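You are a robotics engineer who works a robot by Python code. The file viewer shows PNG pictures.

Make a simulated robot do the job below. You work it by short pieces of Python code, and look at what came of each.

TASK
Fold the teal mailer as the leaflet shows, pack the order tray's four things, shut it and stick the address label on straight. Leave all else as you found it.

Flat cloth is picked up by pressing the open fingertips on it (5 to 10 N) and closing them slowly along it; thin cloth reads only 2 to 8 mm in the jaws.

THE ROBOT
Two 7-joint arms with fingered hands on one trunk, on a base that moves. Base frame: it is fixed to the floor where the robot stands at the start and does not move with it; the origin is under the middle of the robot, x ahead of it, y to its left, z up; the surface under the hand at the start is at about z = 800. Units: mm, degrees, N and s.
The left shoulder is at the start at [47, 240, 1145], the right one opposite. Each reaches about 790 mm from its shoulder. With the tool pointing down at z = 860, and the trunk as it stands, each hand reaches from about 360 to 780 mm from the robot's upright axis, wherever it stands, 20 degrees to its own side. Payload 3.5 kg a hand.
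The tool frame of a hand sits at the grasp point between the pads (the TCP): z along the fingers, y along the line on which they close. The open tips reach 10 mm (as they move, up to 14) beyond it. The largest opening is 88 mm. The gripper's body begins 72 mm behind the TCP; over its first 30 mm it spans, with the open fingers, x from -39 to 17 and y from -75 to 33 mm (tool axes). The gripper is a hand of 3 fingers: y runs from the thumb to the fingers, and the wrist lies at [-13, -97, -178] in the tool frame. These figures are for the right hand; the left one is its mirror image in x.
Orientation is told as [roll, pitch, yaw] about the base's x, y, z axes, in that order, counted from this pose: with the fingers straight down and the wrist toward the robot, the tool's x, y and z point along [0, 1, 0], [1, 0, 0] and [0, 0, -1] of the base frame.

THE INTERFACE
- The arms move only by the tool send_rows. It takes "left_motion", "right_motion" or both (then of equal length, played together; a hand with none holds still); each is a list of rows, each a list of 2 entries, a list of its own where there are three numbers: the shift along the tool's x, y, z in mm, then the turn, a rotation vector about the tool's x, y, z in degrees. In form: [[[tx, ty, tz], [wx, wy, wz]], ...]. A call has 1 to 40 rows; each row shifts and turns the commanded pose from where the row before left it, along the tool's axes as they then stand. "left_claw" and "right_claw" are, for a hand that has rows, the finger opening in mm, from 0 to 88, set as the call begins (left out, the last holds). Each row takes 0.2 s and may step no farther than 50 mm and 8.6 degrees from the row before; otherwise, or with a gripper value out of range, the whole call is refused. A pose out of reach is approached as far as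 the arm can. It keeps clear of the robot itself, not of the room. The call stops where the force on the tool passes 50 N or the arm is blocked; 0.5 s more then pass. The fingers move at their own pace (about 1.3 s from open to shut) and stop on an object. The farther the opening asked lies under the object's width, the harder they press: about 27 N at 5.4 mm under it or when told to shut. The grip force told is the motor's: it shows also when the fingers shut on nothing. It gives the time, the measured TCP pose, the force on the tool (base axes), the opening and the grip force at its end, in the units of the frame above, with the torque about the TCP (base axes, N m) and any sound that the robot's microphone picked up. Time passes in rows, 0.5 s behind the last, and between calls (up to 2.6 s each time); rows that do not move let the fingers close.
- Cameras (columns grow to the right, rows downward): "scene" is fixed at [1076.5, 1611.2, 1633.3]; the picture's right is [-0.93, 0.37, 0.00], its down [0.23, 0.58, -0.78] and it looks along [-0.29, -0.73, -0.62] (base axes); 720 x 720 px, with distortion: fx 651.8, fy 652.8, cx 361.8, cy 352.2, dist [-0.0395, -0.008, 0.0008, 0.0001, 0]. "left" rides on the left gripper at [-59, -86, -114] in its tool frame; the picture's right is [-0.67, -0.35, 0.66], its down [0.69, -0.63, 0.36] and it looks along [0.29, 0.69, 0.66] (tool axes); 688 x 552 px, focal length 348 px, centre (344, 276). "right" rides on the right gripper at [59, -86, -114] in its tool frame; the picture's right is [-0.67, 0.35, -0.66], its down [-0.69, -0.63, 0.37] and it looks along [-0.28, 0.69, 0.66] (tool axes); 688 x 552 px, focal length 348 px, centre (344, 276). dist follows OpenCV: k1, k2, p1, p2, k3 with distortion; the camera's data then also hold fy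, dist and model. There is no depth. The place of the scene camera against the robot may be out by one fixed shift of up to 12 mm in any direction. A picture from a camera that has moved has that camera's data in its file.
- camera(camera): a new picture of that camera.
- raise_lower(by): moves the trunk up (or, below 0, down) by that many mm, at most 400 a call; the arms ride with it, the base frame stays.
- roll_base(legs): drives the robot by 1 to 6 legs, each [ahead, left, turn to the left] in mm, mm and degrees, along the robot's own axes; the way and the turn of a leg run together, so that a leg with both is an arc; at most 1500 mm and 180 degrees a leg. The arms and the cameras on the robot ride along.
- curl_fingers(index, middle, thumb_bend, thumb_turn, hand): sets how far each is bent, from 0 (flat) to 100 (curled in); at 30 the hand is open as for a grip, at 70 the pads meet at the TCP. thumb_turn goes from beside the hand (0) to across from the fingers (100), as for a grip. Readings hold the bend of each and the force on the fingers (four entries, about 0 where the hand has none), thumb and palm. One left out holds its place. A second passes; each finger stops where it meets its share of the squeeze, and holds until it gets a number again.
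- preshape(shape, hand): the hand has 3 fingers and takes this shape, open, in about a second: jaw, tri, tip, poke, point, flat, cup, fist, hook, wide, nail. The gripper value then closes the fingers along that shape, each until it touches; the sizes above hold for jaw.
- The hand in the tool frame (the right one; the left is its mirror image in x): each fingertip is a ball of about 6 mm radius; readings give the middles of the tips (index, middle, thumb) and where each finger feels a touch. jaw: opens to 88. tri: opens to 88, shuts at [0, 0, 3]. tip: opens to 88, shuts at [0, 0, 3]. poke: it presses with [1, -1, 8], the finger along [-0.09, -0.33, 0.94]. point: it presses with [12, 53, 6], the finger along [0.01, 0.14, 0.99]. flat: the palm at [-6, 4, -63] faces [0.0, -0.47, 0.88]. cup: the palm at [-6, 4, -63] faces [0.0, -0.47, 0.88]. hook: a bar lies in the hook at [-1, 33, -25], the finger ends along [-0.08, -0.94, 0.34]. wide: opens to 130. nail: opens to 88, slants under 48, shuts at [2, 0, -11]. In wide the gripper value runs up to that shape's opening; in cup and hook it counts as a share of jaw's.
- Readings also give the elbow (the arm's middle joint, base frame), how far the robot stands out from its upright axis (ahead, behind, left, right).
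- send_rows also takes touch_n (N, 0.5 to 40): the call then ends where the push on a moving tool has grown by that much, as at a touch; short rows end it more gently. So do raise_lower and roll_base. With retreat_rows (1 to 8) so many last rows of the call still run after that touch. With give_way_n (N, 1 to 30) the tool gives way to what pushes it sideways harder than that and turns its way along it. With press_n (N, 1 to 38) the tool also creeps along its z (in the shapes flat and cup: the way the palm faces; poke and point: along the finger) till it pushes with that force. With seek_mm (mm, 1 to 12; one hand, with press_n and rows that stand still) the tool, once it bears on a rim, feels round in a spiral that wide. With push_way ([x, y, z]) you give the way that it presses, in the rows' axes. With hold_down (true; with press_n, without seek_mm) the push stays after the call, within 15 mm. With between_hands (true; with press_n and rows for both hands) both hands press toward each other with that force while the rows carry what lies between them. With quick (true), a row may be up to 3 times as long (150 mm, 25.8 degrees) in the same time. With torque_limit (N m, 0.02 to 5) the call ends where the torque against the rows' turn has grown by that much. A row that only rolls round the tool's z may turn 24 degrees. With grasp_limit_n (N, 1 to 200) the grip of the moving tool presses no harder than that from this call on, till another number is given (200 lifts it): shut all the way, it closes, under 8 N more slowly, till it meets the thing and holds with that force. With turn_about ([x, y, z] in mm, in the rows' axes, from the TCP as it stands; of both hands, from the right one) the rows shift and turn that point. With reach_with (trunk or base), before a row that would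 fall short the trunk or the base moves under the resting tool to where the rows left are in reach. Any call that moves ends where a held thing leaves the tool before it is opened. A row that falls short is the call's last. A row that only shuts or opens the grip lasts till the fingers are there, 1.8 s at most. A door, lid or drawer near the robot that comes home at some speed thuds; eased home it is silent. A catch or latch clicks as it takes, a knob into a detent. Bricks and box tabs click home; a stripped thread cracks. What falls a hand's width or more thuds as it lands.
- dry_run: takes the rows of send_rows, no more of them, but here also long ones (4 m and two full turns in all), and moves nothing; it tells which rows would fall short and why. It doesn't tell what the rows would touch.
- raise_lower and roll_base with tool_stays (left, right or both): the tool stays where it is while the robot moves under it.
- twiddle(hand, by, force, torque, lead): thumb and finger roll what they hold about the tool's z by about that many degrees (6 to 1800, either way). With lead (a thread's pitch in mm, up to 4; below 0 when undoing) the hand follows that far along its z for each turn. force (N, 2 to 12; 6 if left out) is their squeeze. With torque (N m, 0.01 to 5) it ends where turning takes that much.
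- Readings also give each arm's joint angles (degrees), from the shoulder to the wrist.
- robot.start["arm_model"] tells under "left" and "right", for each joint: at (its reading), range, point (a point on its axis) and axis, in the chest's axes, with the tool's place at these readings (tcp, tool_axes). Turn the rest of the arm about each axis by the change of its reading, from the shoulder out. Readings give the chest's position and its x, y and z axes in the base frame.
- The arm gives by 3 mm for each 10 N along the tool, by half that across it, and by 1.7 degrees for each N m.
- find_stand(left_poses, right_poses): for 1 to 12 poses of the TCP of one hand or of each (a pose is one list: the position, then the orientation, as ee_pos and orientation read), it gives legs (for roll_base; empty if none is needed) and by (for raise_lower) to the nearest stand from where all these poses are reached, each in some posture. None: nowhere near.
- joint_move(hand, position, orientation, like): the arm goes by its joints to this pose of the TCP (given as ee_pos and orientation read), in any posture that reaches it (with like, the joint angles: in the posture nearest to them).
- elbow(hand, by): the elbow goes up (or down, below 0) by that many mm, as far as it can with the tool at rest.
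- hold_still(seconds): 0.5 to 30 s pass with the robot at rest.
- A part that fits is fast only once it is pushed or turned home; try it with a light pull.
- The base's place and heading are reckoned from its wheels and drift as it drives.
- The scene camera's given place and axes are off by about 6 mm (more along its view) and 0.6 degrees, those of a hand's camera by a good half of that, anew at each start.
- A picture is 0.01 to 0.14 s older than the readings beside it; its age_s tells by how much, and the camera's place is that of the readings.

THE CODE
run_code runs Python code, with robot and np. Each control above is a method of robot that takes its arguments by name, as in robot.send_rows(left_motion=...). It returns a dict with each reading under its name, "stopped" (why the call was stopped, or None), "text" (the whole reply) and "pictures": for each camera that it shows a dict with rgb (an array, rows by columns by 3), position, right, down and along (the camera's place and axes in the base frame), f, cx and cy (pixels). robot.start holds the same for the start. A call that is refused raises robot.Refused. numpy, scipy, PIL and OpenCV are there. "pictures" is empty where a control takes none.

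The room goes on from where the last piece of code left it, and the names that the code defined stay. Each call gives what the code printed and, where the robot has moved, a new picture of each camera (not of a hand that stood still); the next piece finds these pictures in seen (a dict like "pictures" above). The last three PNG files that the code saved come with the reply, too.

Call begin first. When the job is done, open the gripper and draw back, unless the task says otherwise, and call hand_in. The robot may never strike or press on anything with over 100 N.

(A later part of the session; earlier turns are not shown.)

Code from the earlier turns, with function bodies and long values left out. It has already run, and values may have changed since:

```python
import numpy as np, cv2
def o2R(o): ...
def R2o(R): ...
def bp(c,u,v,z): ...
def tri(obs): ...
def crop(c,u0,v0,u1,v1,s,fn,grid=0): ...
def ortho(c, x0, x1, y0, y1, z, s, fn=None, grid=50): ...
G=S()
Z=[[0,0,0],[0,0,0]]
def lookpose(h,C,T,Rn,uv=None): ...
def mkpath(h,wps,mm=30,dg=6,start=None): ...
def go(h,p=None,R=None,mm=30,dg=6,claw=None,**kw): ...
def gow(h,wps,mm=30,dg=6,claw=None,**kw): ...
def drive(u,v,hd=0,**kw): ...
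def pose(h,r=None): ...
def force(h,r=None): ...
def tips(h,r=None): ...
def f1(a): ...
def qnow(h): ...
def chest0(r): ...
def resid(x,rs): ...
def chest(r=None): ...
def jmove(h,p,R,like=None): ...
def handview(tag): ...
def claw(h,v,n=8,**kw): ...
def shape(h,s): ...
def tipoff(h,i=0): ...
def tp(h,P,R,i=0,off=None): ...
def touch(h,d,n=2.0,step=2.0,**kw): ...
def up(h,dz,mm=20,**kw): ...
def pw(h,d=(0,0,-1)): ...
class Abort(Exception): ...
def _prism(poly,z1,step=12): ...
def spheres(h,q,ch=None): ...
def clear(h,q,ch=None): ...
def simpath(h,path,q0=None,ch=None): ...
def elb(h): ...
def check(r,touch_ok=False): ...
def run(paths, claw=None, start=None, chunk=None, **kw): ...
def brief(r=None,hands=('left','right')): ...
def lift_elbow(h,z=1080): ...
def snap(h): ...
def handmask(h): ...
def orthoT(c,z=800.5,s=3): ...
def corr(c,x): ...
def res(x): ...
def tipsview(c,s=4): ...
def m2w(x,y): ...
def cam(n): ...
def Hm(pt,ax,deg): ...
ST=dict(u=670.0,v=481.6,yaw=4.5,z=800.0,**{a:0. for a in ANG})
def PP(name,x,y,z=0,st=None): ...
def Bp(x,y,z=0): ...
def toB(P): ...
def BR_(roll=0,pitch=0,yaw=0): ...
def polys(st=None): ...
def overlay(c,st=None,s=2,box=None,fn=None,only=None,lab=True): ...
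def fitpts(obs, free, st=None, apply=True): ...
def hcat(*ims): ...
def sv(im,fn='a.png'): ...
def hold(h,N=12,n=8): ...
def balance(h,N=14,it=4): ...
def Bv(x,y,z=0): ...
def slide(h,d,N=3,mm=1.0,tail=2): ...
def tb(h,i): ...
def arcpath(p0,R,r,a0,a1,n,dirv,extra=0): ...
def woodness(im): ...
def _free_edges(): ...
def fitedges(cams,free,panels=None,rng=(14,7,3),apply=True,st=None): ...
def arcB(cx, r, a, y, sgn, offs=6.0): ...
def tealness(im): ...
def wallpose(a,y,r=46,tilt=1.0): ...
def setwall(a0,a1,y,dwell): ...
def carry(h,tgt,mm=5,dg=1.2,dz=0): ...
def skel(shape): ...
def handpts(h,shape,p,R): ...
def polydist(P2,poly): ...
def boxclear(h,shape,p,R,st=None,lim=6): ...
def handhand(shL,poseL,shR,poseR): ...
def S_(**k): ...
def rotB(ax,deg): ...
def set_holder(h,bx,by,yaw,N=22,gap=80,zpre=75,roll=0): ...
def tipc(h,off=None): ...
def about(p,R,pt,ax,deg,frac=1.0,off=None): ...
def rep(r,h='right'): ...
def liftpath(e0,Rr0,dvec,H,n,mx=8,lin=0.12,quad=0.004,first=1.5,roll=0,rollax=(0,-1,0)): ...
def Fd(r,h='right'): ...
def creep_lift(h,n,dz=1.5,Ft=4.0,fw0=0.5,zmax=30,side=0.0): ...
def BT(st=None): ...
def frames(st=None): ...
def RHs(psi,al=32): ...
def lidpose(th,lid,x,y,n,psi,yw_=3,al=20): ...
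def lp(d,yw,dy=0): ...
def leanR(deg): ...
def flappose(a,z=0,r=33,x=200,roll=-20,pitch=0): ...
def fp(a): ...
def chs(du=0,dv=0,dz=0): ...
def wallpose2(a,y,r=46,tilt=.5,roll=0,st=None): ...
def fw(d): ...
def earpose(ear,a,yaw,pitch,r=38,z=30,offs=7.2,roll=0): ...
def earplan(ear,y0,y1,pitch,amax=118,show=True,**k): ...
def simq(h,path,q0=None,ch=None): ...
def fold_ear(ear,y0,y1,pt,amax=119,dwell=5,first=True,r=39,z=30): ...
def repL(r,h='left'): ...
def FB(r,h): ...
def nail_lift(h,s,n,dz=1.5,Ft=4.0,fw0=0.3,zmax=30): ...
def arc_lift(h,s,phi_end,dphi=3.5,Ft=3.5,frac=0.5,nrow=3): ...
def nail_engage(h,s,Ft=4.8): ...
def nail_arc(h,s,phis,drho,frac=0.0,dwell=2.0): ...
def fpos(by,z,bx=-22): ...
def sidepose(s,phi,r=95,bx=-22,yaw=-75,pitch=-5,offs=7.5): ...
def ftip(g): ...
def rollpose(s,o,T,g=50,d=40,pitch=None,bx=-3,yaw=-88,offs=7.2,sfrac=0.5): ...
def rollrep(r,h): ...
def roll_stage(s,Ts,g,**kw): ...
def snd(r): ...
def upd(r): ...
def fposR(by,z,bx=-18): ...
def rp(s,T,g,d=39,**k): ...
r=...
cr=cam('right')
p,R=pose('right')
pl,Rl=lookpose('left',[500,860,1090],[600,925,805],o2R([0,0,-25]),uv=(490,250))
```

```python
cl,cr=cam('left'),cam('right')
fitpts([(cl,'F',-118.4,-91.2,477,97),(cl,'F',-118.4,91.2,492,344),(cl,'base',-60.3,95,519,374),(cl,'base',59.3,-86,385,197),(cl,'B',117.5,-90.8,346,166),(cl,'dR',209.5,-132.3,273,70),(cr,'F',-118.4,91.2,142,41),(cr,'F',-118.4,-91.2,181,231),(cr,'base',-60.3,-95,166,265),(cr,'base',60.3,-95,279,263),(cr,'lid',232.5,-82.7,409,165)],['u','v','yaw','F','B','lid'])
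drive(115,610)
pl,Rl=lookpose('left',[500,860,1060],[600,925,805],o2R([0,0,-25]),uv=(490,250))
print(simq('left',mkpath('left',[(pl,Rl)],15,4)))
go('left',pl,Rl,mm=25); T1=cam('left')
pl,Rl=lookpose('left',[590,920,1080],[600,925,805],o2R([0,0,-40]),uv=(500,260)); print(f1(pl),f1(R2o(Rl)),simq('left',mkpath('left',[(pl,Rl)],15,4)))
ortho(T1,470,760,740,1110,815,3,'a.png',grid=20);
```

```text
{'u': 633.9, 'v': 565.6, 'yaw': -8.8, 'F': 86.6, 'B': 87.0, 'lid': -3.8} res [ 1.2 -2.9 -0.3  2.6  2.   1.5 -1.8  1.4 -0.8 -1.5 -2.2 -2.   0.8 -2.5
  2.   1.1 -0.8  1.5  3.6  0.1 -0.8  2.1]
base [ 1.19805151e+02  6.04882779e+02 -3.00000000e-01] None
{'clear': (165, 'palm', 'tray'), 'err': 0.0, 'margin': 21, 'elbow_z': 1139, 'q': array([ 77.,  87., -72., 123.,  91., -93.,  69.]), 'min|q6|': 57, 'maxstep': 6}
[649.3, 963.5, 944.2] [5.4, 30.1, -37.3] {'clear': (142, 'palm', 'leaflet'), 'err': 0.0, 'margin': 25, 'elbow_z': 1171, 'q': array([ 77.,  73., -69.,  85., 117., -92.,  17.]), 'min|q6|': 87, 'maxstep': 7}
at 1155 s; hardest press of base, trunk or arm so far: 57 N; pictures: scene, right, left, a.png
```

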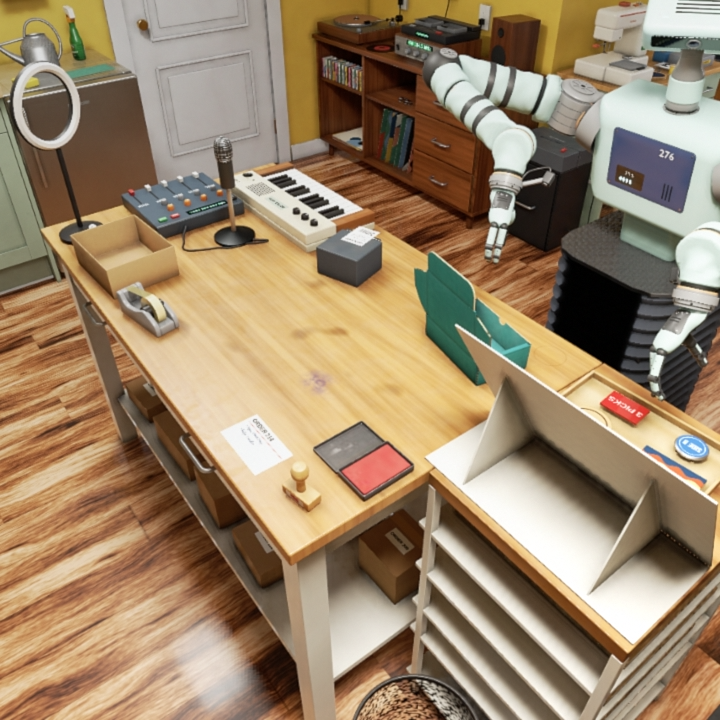

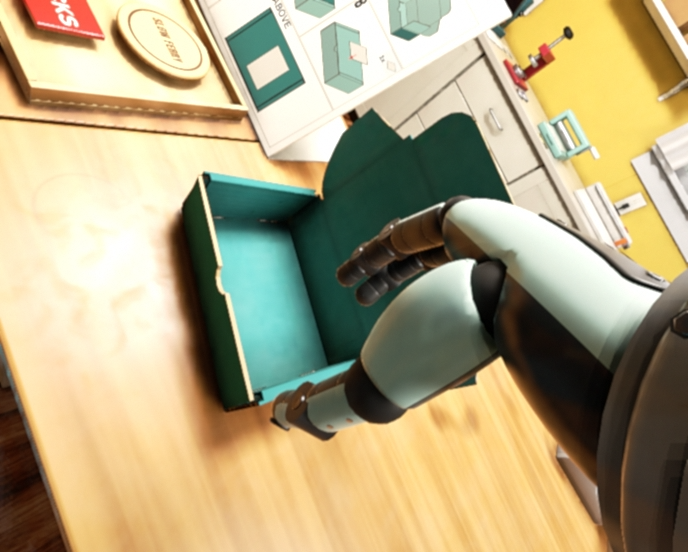

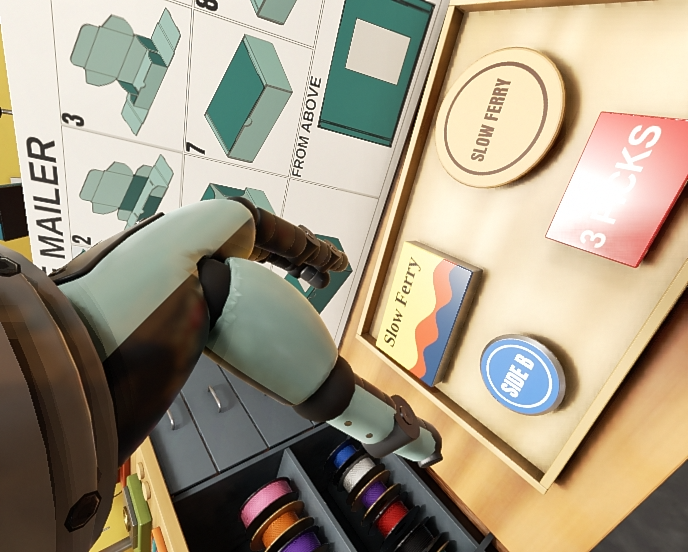

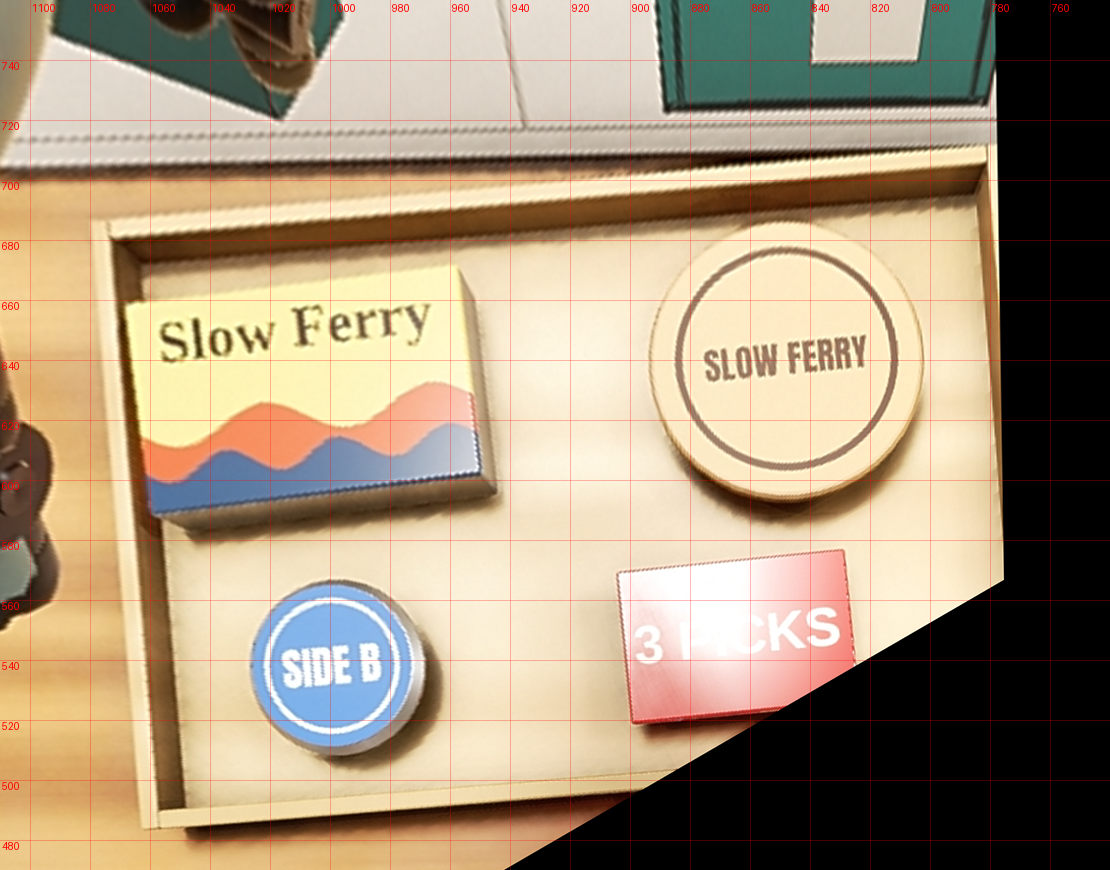

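```python
pl,Rl=lookpose('left',[500,1020,1010],[600,915,805],o2R([0,0,-50]),uv=(500,250)); print(f1(pl),f1(R2o(Rl)),simq('left',mkpath('left',[(pl,Rl)],15,4)))
go('left',pl,Rl,mm=25); T2=cam('left'); T3=cam('right')
sv(hcat(overlay(T1,s=2.2,box=(340,0,688,500),only=[]),overlay(T2,s=2.2,box=(300,0,688,500),only=[])),'a.png')
```

```text
[613.1, 1000.0, 906.8] [4.6, -3.1, -47.0] {'clear': (147, 'palm', 'tray'), 'err': 0.1, 'margin': 21, 'elbow_z': 1183, 'q': array([ 53.,  94., -63.,  99., 132., -39., -39.]), 'min|q6|': 37, 'maxstep': 12}
at 1160 s; hardest press of base, trunk or arm so far: 57 N; pictures: scene, left, a.png
```

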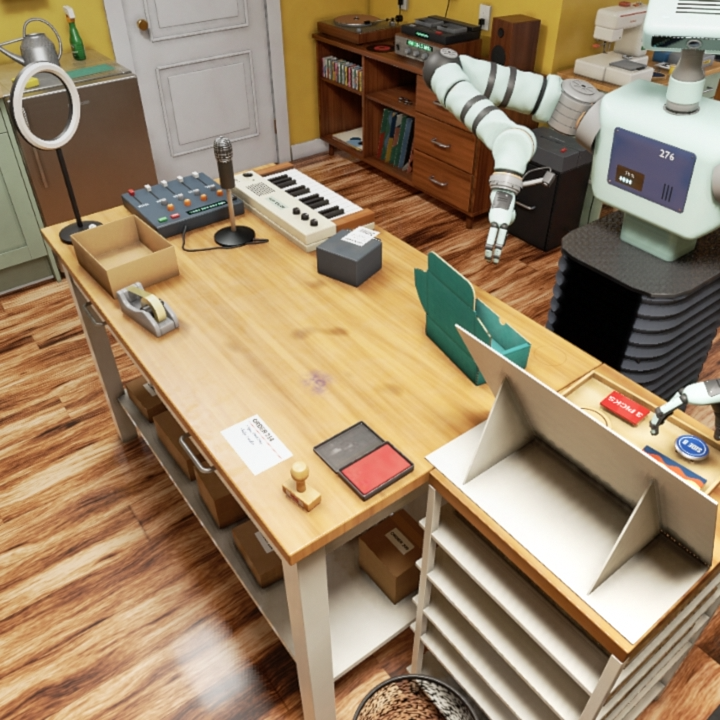

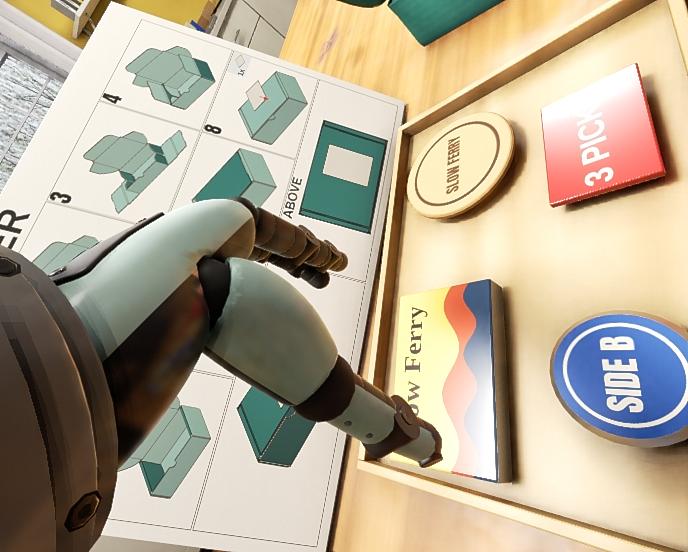

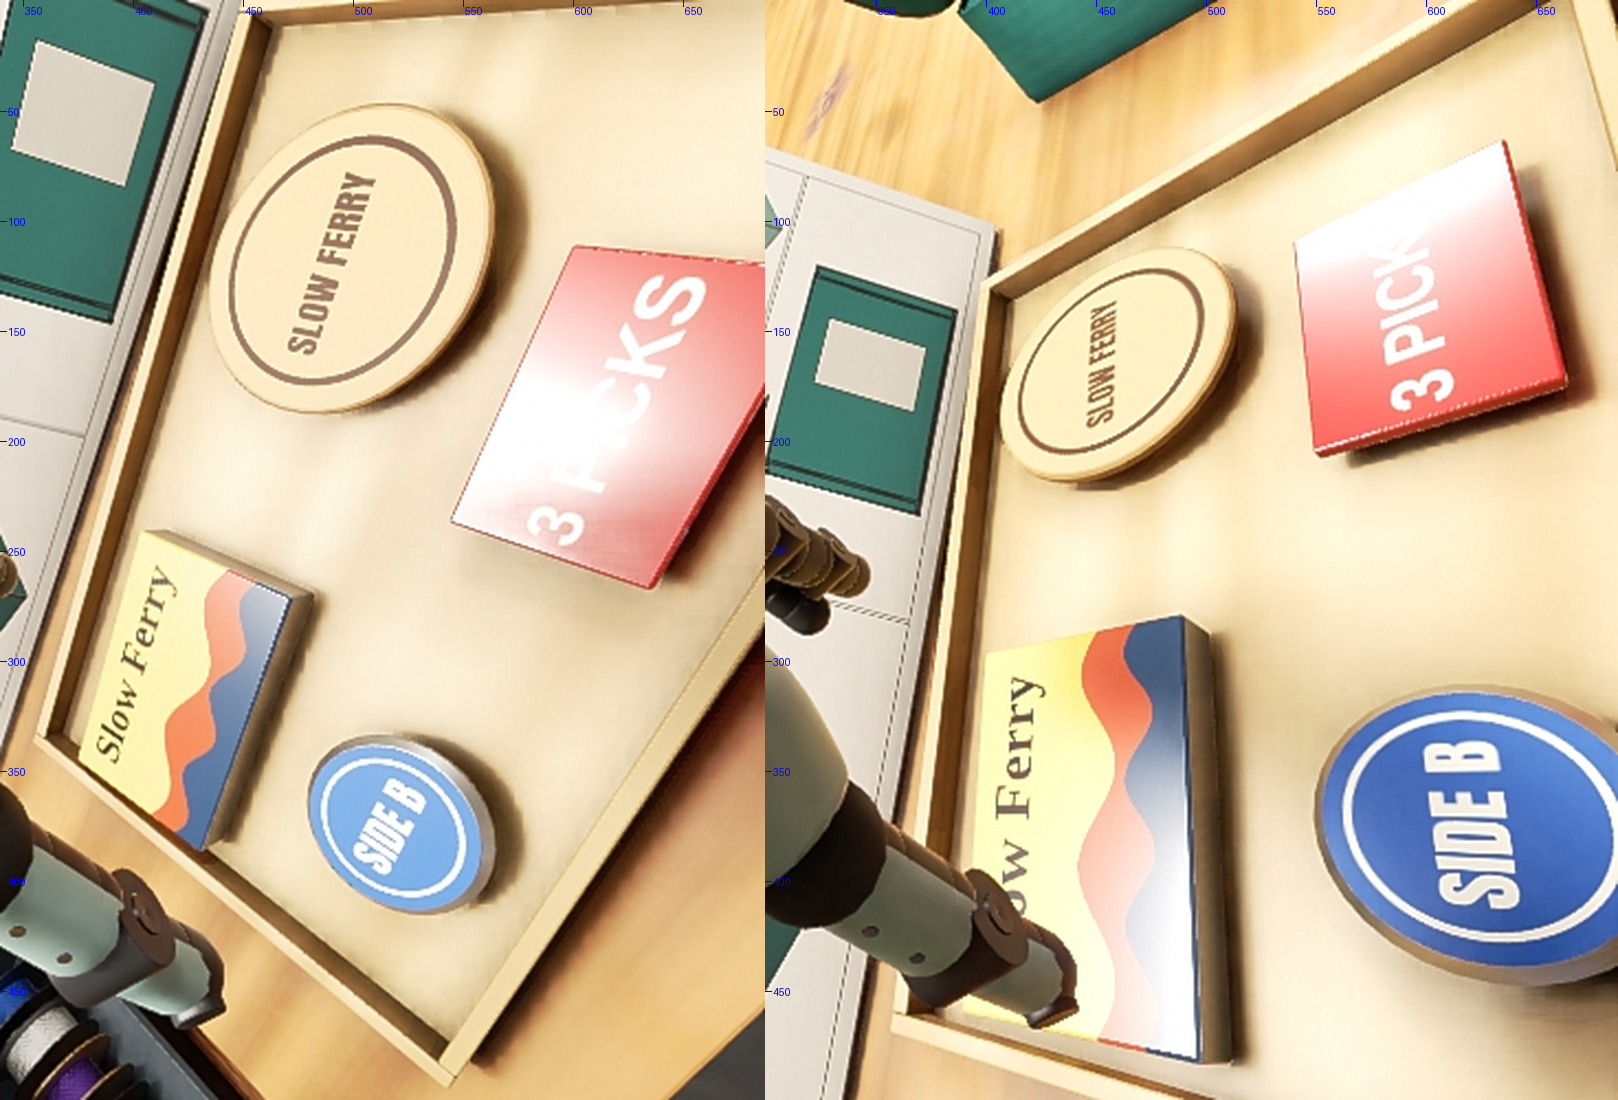

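```python
a=lambda x,y:(T1,340+x/2.2-.5,y/2.2-.5); b=lambda x,y:(T2,300+(x-765)/2.2-.5,y/2.2-.5)
for nm,o in dict(pFL=(a(451,521),b(1314,449)),pFR=(a(574,246),b(1294,243)),pNL=(a(650,588),b(1560,379)),cNR=(a(291,598),b(1182,615)),cFR=(a(146,530),b(986,653)),cNL=(a(201,850),b(1201,1061)),cNRb=(a(314,595),b(1210,633)),trayFRtop=(a(240,12),b(984,283)),trayFRin=(a(272,27),b(1012,297)),trayFL=(a(38,738),b(893,1026))).items():
    P,e=tri(o); print(nm,f1(P),f1(e))
def zsweep(c1,c2,u,v,rad,zs=np.arange(802,835,1.)):
    best=[]
    for z in zs:
        A=cv2.cvtColor(ortho(c1,u-rad,u+rad,v-rad,v+rad,z,2),cv2.COLOR_RGB2GRAY).astype(np.float32); B_=cv2.cvtColor(ortho(c2,u-rad,u+rad,v-rad,v+rad,z,2),cv2.COLOR_RGB2GRAY).astype(np.float32)
        m=cv2.matchTemplate(A,B_[6:-6,6:-6],cv2.TM_CCOEFF_NORMED); best.append(m[4:9,6].max())
    return zs[np.argmax(best)],round(float(max(best)),2)
print('coaster',zsweep(T1,T2,640,848,34),'tin',zsweep(T1,T2,538,999,20),'picks',zsweep(T1,T2,547,880,20),'cass',zsweep(T1,T2,625,995,25))
```

```text
pFL [567.1, 902.9, 822.2] [0.1, 0.1]
pFR [574.8, 829.7, 821.4] [0.0, 0.0]
pNL [519.0, 898.1, 820.7] [0.3, 0.3]
cNR [598.5, 946.8, 823.3] [0.3, 0.3]
cFR [665.3, 953.9, 822.1] [0.4, 0.4]
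cNL [585.5, 1052.3, 823.1] [0.3, 0.3]
cNRb [597.8, 946.7, 808.2] [0.4, 0.4]
trayFRtop [700.0, 784.6, 825.9] [1.4, 1.4]
trayFRin [696.0, 783.9, 812.1] [1.8, 1.8]
trayFL [681.4, 1072.7, 818.4] [0.3, 0.3]
coaster (np.float64(822.0), 0.96) tin (np.float64(823.0), 0.93) picks (np.float64(822.0), 0.45) cass (np.float64(824.0), 0.83)
at 1160 s; hardest press of base, trunk or arm so far: 57 N; pictures: none, as the robot has not moved
```

```python
ortho(T1,470,730,760,1090,822,3.2,'a.png',grid=20); ortho(T2,470,730,760,1090,822,3.2,'b.png',grid=20); crop(T3,0,0,300,160,4,'c.png')
```

```text
at 1160 s; hardest press of base, trunk or arm so far: 57 N; pictures: a.png, b.png, c.png
```

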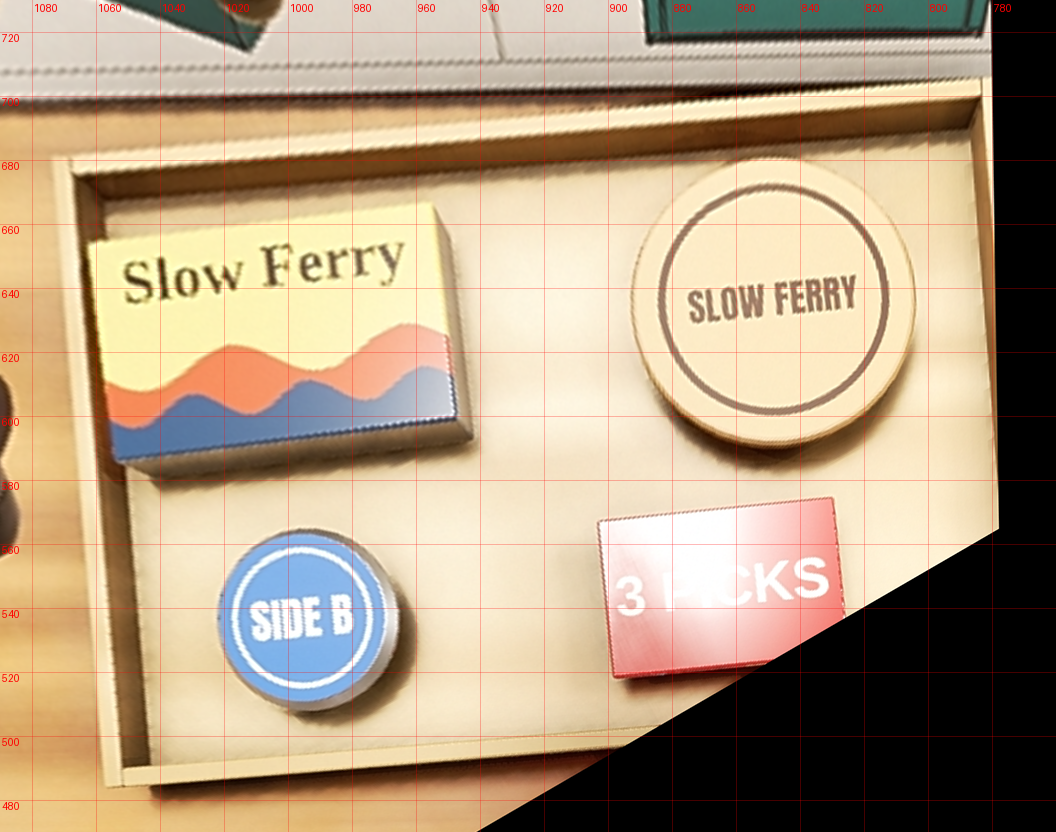

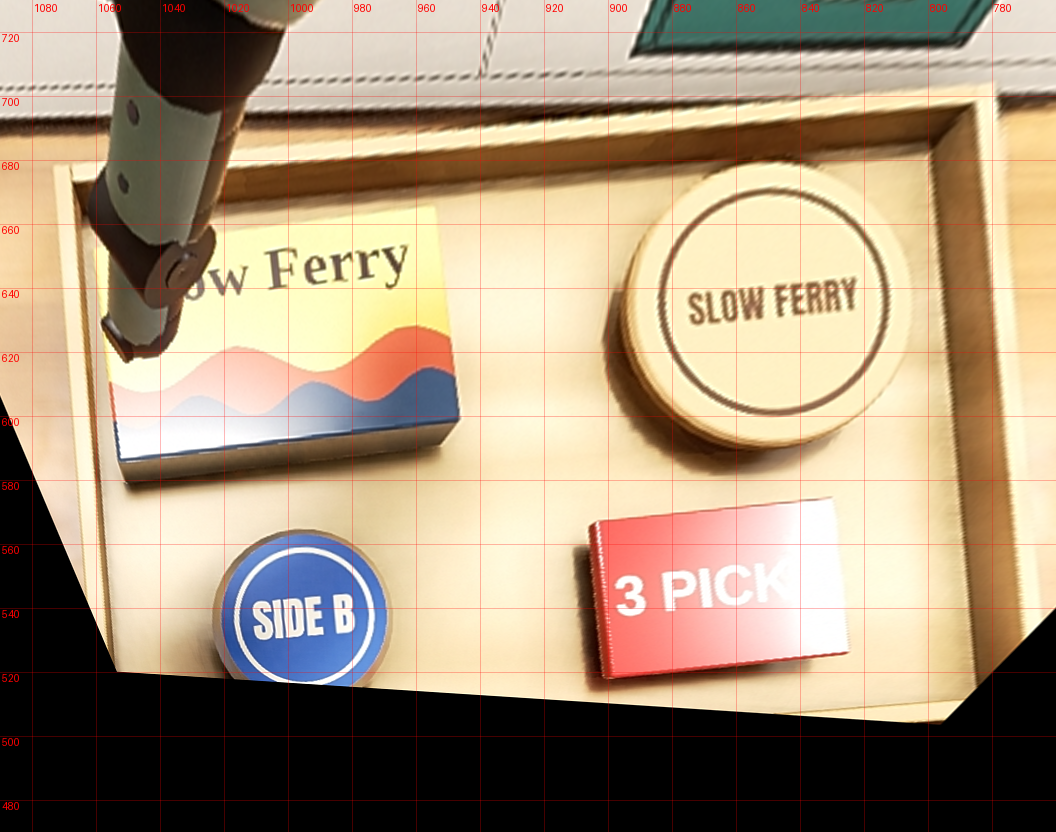

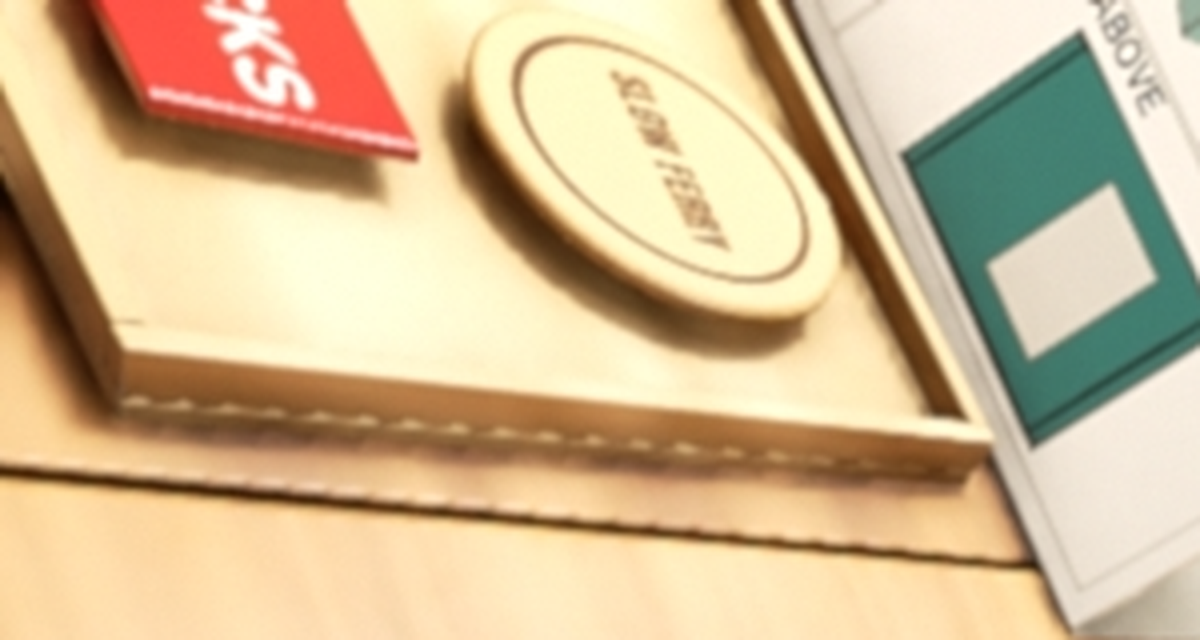

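```python
fitpts([(T3,'F',-118.4,91.2,200,176),(T3,'F',-118.4,-91.2,252,402),(T3,'base',-60.3,-95,223,411),(T3,'base',-60.3,95,182,208),(T3,'dL',209.5,132.3,371,109),(T3,'B',117.5,90.8,322,197)],['u','v','yaw'])
IT_={'cass':(625.4,1003.1,6.7),'picks':(546.7,863.9,5.8),'coaster':(636.2,848.4,0),'tin':(537.2,995.0,0)}
u,v,yw=IT_['cass']; Rg=o2R([0,0,yw]); pg=np.array([u,v-2,818.])
Rb=BR_(0,0,0); pb=Bp(0,0,16)
print(simq('left',mkpath('left',[(pg+[0,0,45],Rg),(pg,Rg),(pg+[0,0,85],Rg),(Bp(-25,120,105),Rb),(Bp(0,0,100),Rb),(pb,Rb)],20,4)),boxclear('left','jaw78',pb,Rb,lim=14),handhand('jaw78',(pb+[0,0,80],Rb),'jaw60',pose('right')))
go('right',[520,300,1000],o2R([0,0,35]),mm=25)
go('left',pg+[0,0,35],Rg,mm=20,claw=75); print(G.last['left_fingertips'],elb('left'))
cl=cam('left'); ortho(cl,560,720,920,1090,822,4,'a.png',grid=20);
```

```text
{'u': 635.5, 'v': 561.5, 'yaw': -9.3} res [ 1.6 -0.1 -0.3 -0.6  0.4  2.2 -0.4 -0.9  2.2  0.1 -3.3 -1.5]
{'clear': (59, 'palm', 'tray'), 'err': 0.0, 'margin': 25, 'elbow_z': 1053, 'q': array([ 76.,  23., -80.,  88.,  58., -85., 107.]), 'min|q6|': 29, 'maxstep': 11} midD-base:6i idxD-base:7i thD-base:8i thD-F:9i thM-F:9i midP-B:9i midM-B:9i midD-B:9i idxD-B:10i midP-lid:9i midM-lid:10i midD-table:8 cam/idxP:-5
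[[-4.9, 44.1, 2.7], [9.1, 43.3, 4.0], [-0.4, -43.7, 1.7]] [ 295. 1123. 1158.]
at 1168 s; hardest press of base, trunk or arm so far: 57 N; pictures: scene, right, left, a.png
```

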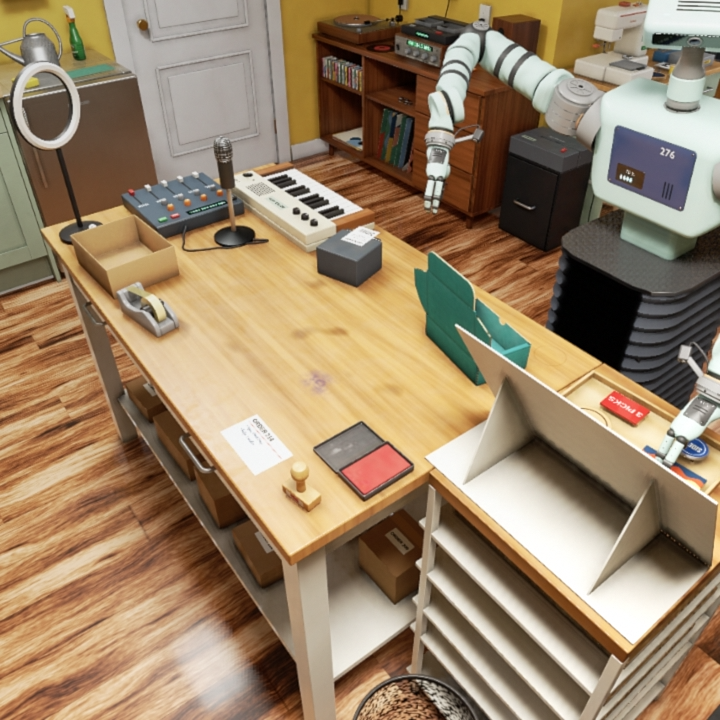

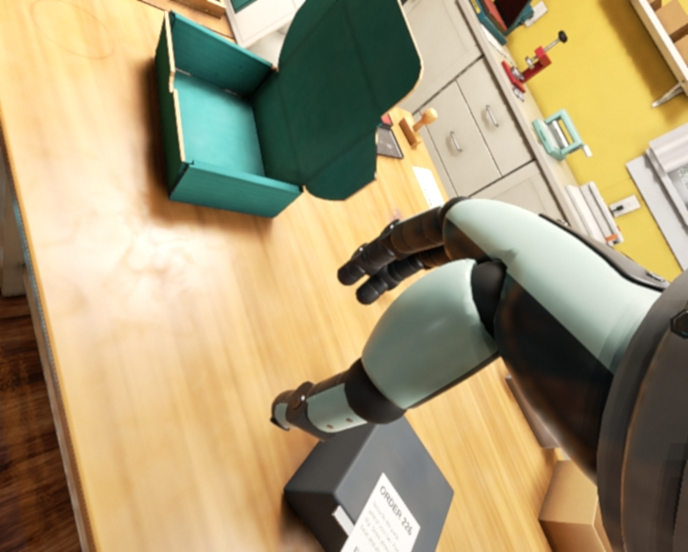

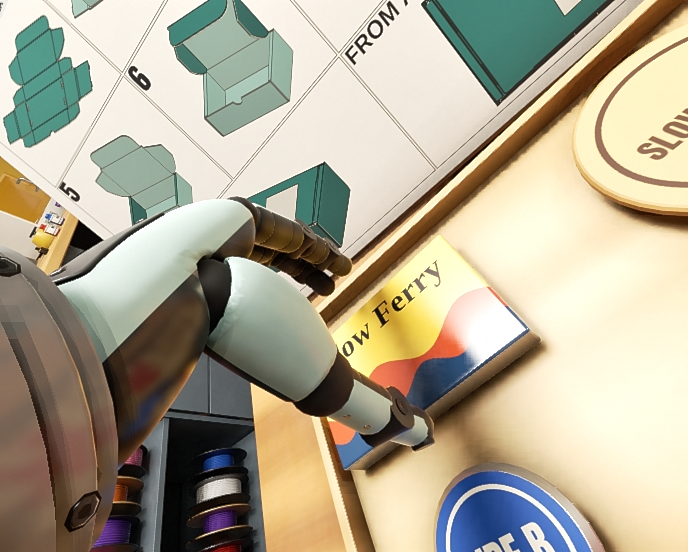

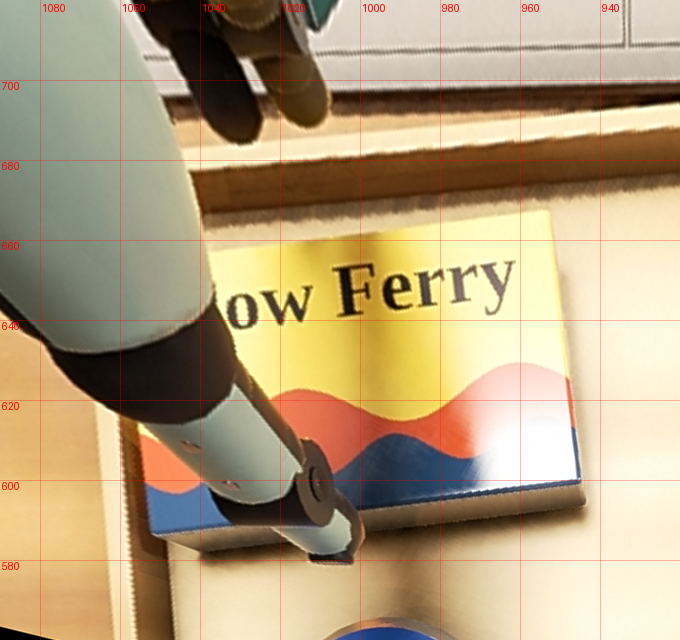

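```python
pg=np.array([626.6,1001,818.])
go('left',pg+[0,0,16],Rg,mm=8); r=go('left',pg,Rg,mm=2,touch_n=3); print(r['stopped'],f1(pose('left')[0]))
if not r['stopped']:
    r=claw('left',0,6,grasp_limit_n=15); brief(r,['left'])
    r=up('left',12,mm=4); r=up('left',75,mm=15); r=upd(robot.hold_still(seconds=1)); brief(r,['left'])
```

```text
None [627.8, 1000.0, 817.0]
t=1172.4
 L p=[627.7, 999.8, 816.9] o=[0.1, 0.3, 6.4] F=[-0.3, 0.1, -0.1] gap=65.1 ff=[9.8, 4.2, 13.9, 0.0] tips=[[666.2, 998.4, 813.0], [664.5, 1013.3, 813.5], [589.8, 995.5, 814.2]] elb=[ 308. 1119. 1136.]
 left_mean force: [-0.12, -0.24, 0.11]
 left_touch: [[-5.2, 34.0, 3.9], [8.9, 34.7, 3.2], [-0.3, -35.0, 3.6]]
 right_mean force: [0.05, -0.12, 0.05]
t=1175.9
 L p=[626.6, 1000.7, 903.1] o=[0.1, 0.3, 6.4] F=[-0.1, 0.2, 0.8] gap=66.9 ff=[9.1, 4.3, 13.5, 0.0] tips=[[664.0, 999.2, 899.1], [663.4, 1014.2, 899.7], [588.4, 997.4, 900.6]] elb=[ 286. 1127. 1183.]
 left_mean force: [0.25, -0.15, -0.64]
 left_touch: [[-5.7, 33.9, 4.4], [8.7, 35.0, 3.5], [0.8, -34.2, 2.3]]
 right_mean force: [0.05, -0.21, -0.01]
at 1176 s; hardest press of base, trunk or arm so far: 57 N; pictures: scene, left
```

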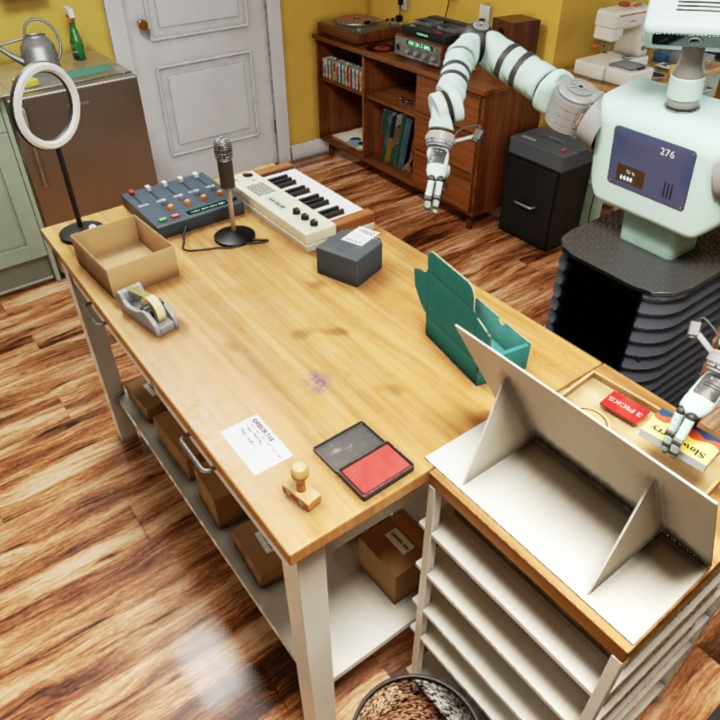

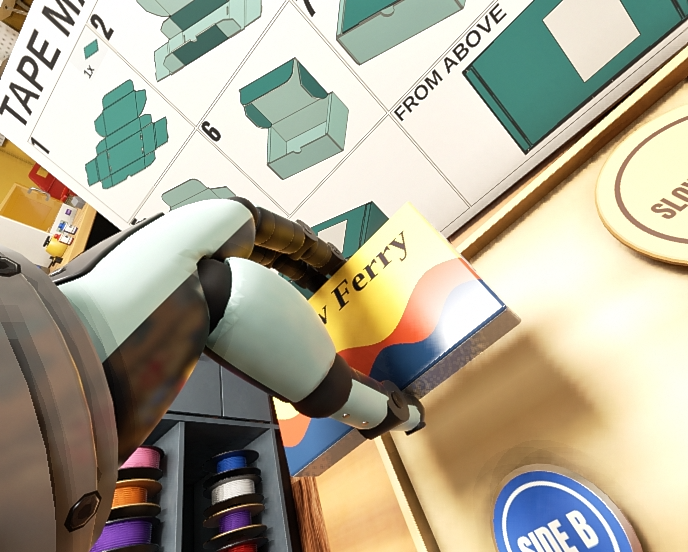

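```python
Rb=BR_(0,0,0)
gow('left',[(Bp(-30,190,110),BR_(0,0,5)),(Bp(-15,0,105),Rb),(Bp(0,0,90),Rb)],mm=22); print(elb('left'))
cl,cr=cam('left'),cam('right'); sv(hcat(overlay(cl,s=1.4),overlay(cr,s=2.5,box=(120,0,450,250))),'a.png')
```

```text
[ 486.  870. 1098.]
at 1183 s; hardest press of base, trunk or arm so far: 57 N; pictures: scene, left, a.png
```

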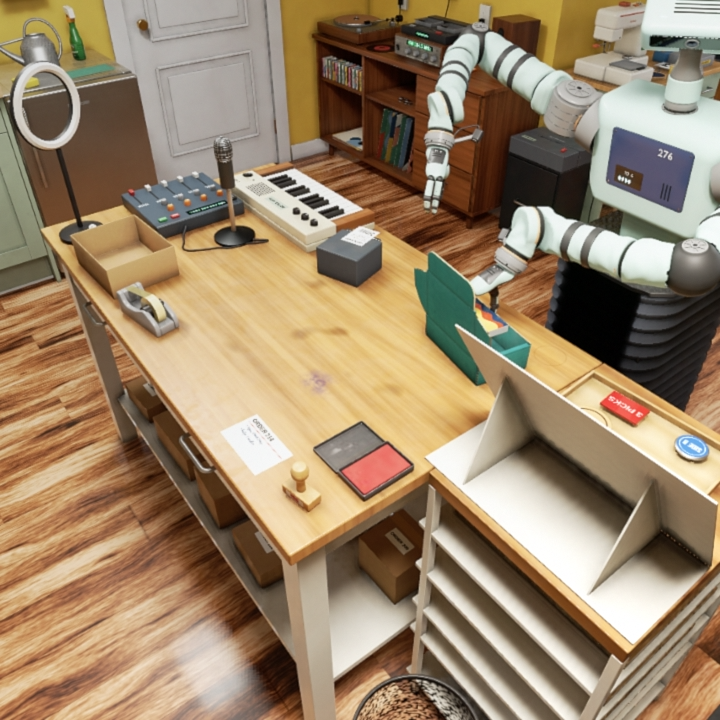

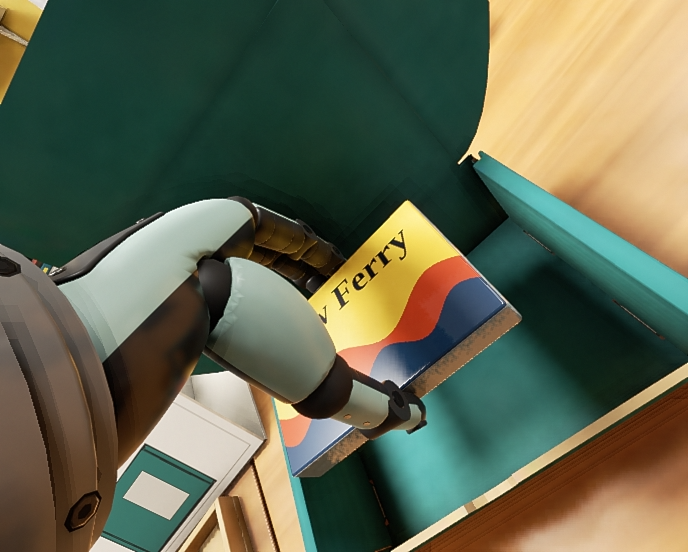

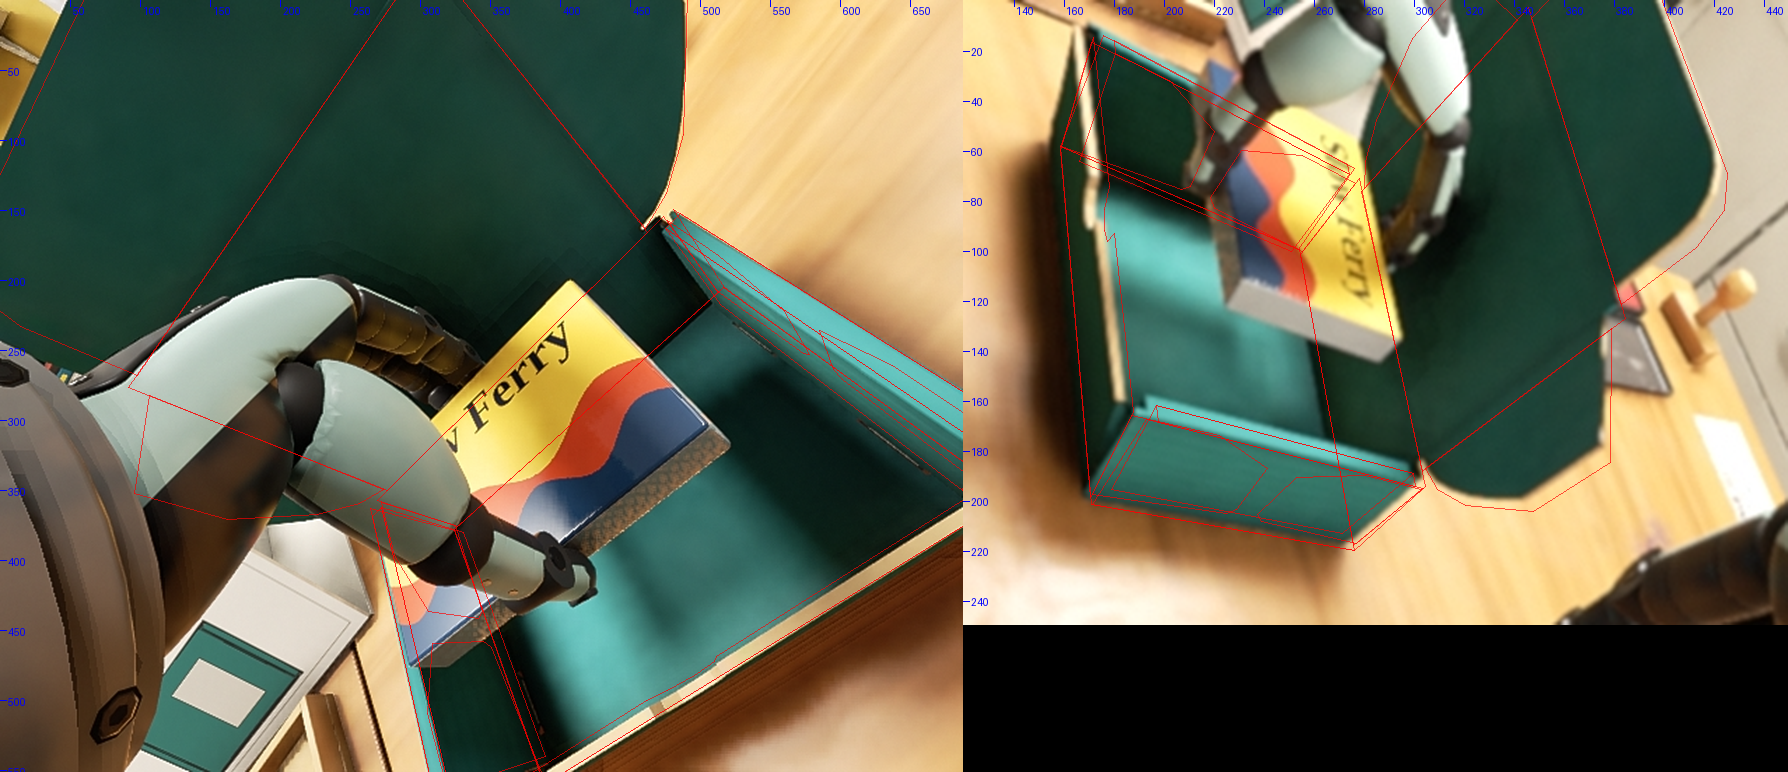

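```python
ST.update(u=ST['u']-1,v=ST['v']+1,F=85)
r=go('left',Bp(2,-1,22),Rb,mm=6,touch_n=3); print(r['stopped'])
r=touch('left',[0,0,-12],n=2,step=1); print(r['stopped'],f1(toB(pose('left')[0])))
r=claw('left',76,5); print(r['left_finger forces'])
r=up('left',20,mm=5); print(r['left_finger forces'])
p,R=pose('left'); gow('left',[(Bp(0,-1,90),R),(Bp(-25,40,120),R)],mm=15)
cl=cam('left'); overlay(cl,s=1.5,fn='a.png');
```

```text
None
stopped in row 12 (left hand): the force on the tool changed by as much as was asked; the commanded pose now lies on the row's line, as far along as the tool got [2.1, -3.8, 15.1]
[0.0, 0.0, 0.0, 0.1, 0.1, 0.1]
[0.1, 0.1, 0.0, 0.0, 0.0, 0.0]
at 1194 s; hardest press of base, trunk or arm so far: 57 N; pictures: scene, left, a.png
```

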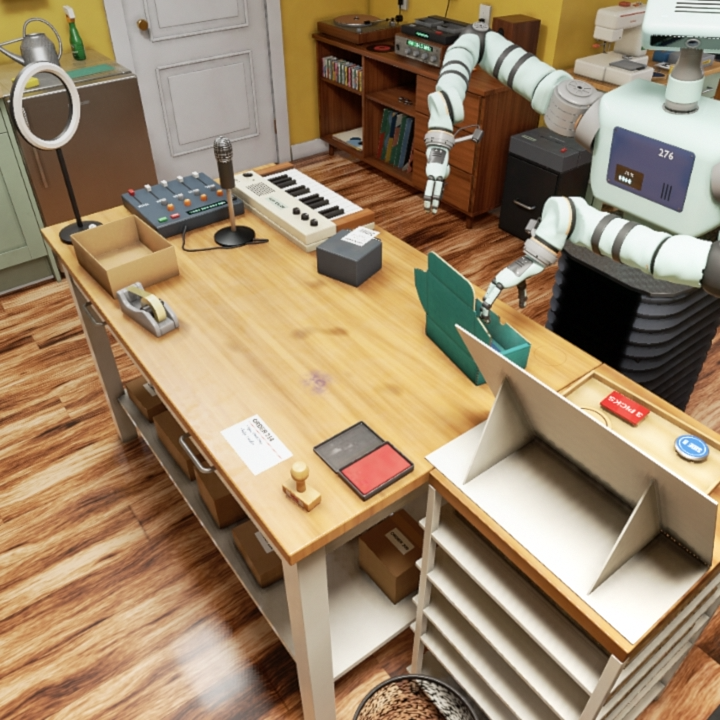

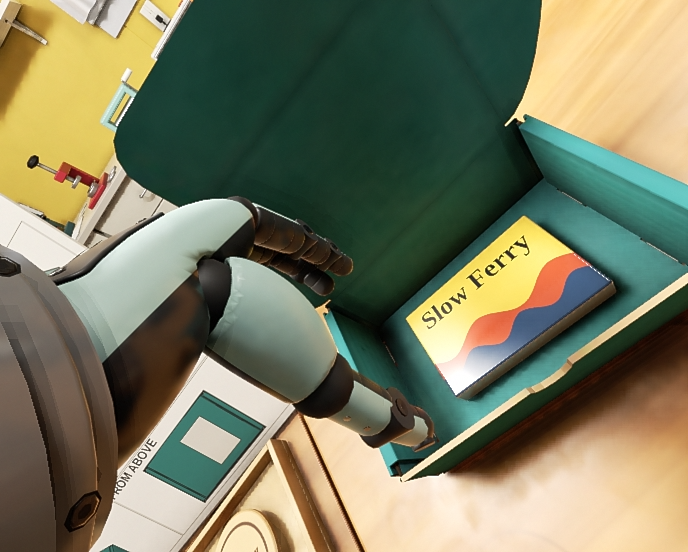

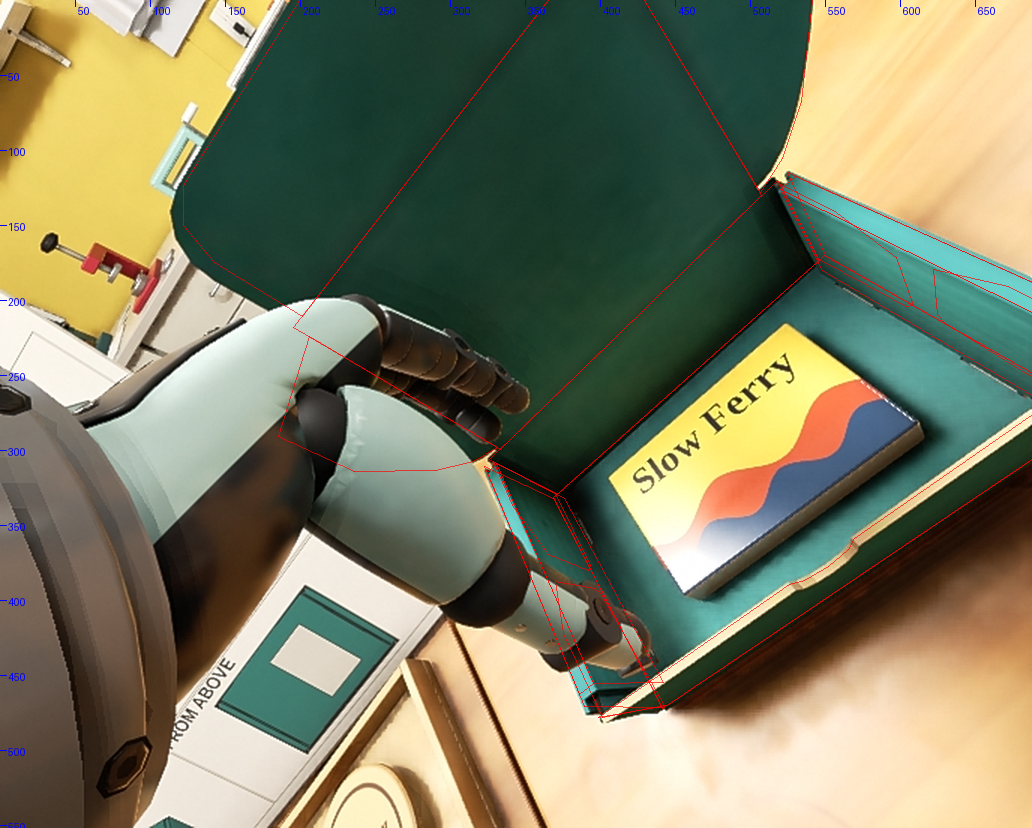

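```python
P=[toB(bp(cl,*q,820)) for q in ((524,216),(612,281),(457,395),(406,320))]; print(f1(P),f1(np.mean(P,0)))
u,v,yw=IT_['picks']; Rg=o2R([0,0,yw]); pg=np.array([u+1,v-2,822.5])
print(simq('left',mkpath('left',[(pg+[0,0,90],Rg),(pg,Rg)],20,4)))
gow('left',[(pg+[0,-60,100],Rg),(pg+[0,0,30],Rg)],mm=22,claw=58); print(G.last['left_fingertips'],elb('left'))
cl=cam('left'); ortho(cl,490,620,790,930,821.5,5,'a.png',grid=10);
```

```text
[[31.2, -54.6, 20.0], [-36.0, -54.7, 20.0], [-35.6, 51.4, 20.0], [30.4, 53.3, 20.0]] [-2.5, -1.1, 20.0]
{'clear': (64, 'palm', 'tray'), 'err': 0.0, 'margin': 7, 'elbow_z': 1113, 'q': array([ 55.,  76., -76., 130.,  46., -77., 114.]), 'min|q6|': 77, 'maxstep': 4}
[[-4.3, 35.0, 4.2], [8.8, 34.5, 2.9], [-0.3, -34.9, 2.8]] [ 335. 1106. 1133.]
at 1200 s; hardest press of base, trunk or arm so far: 57 N; pictures: scene, left, a.png
```

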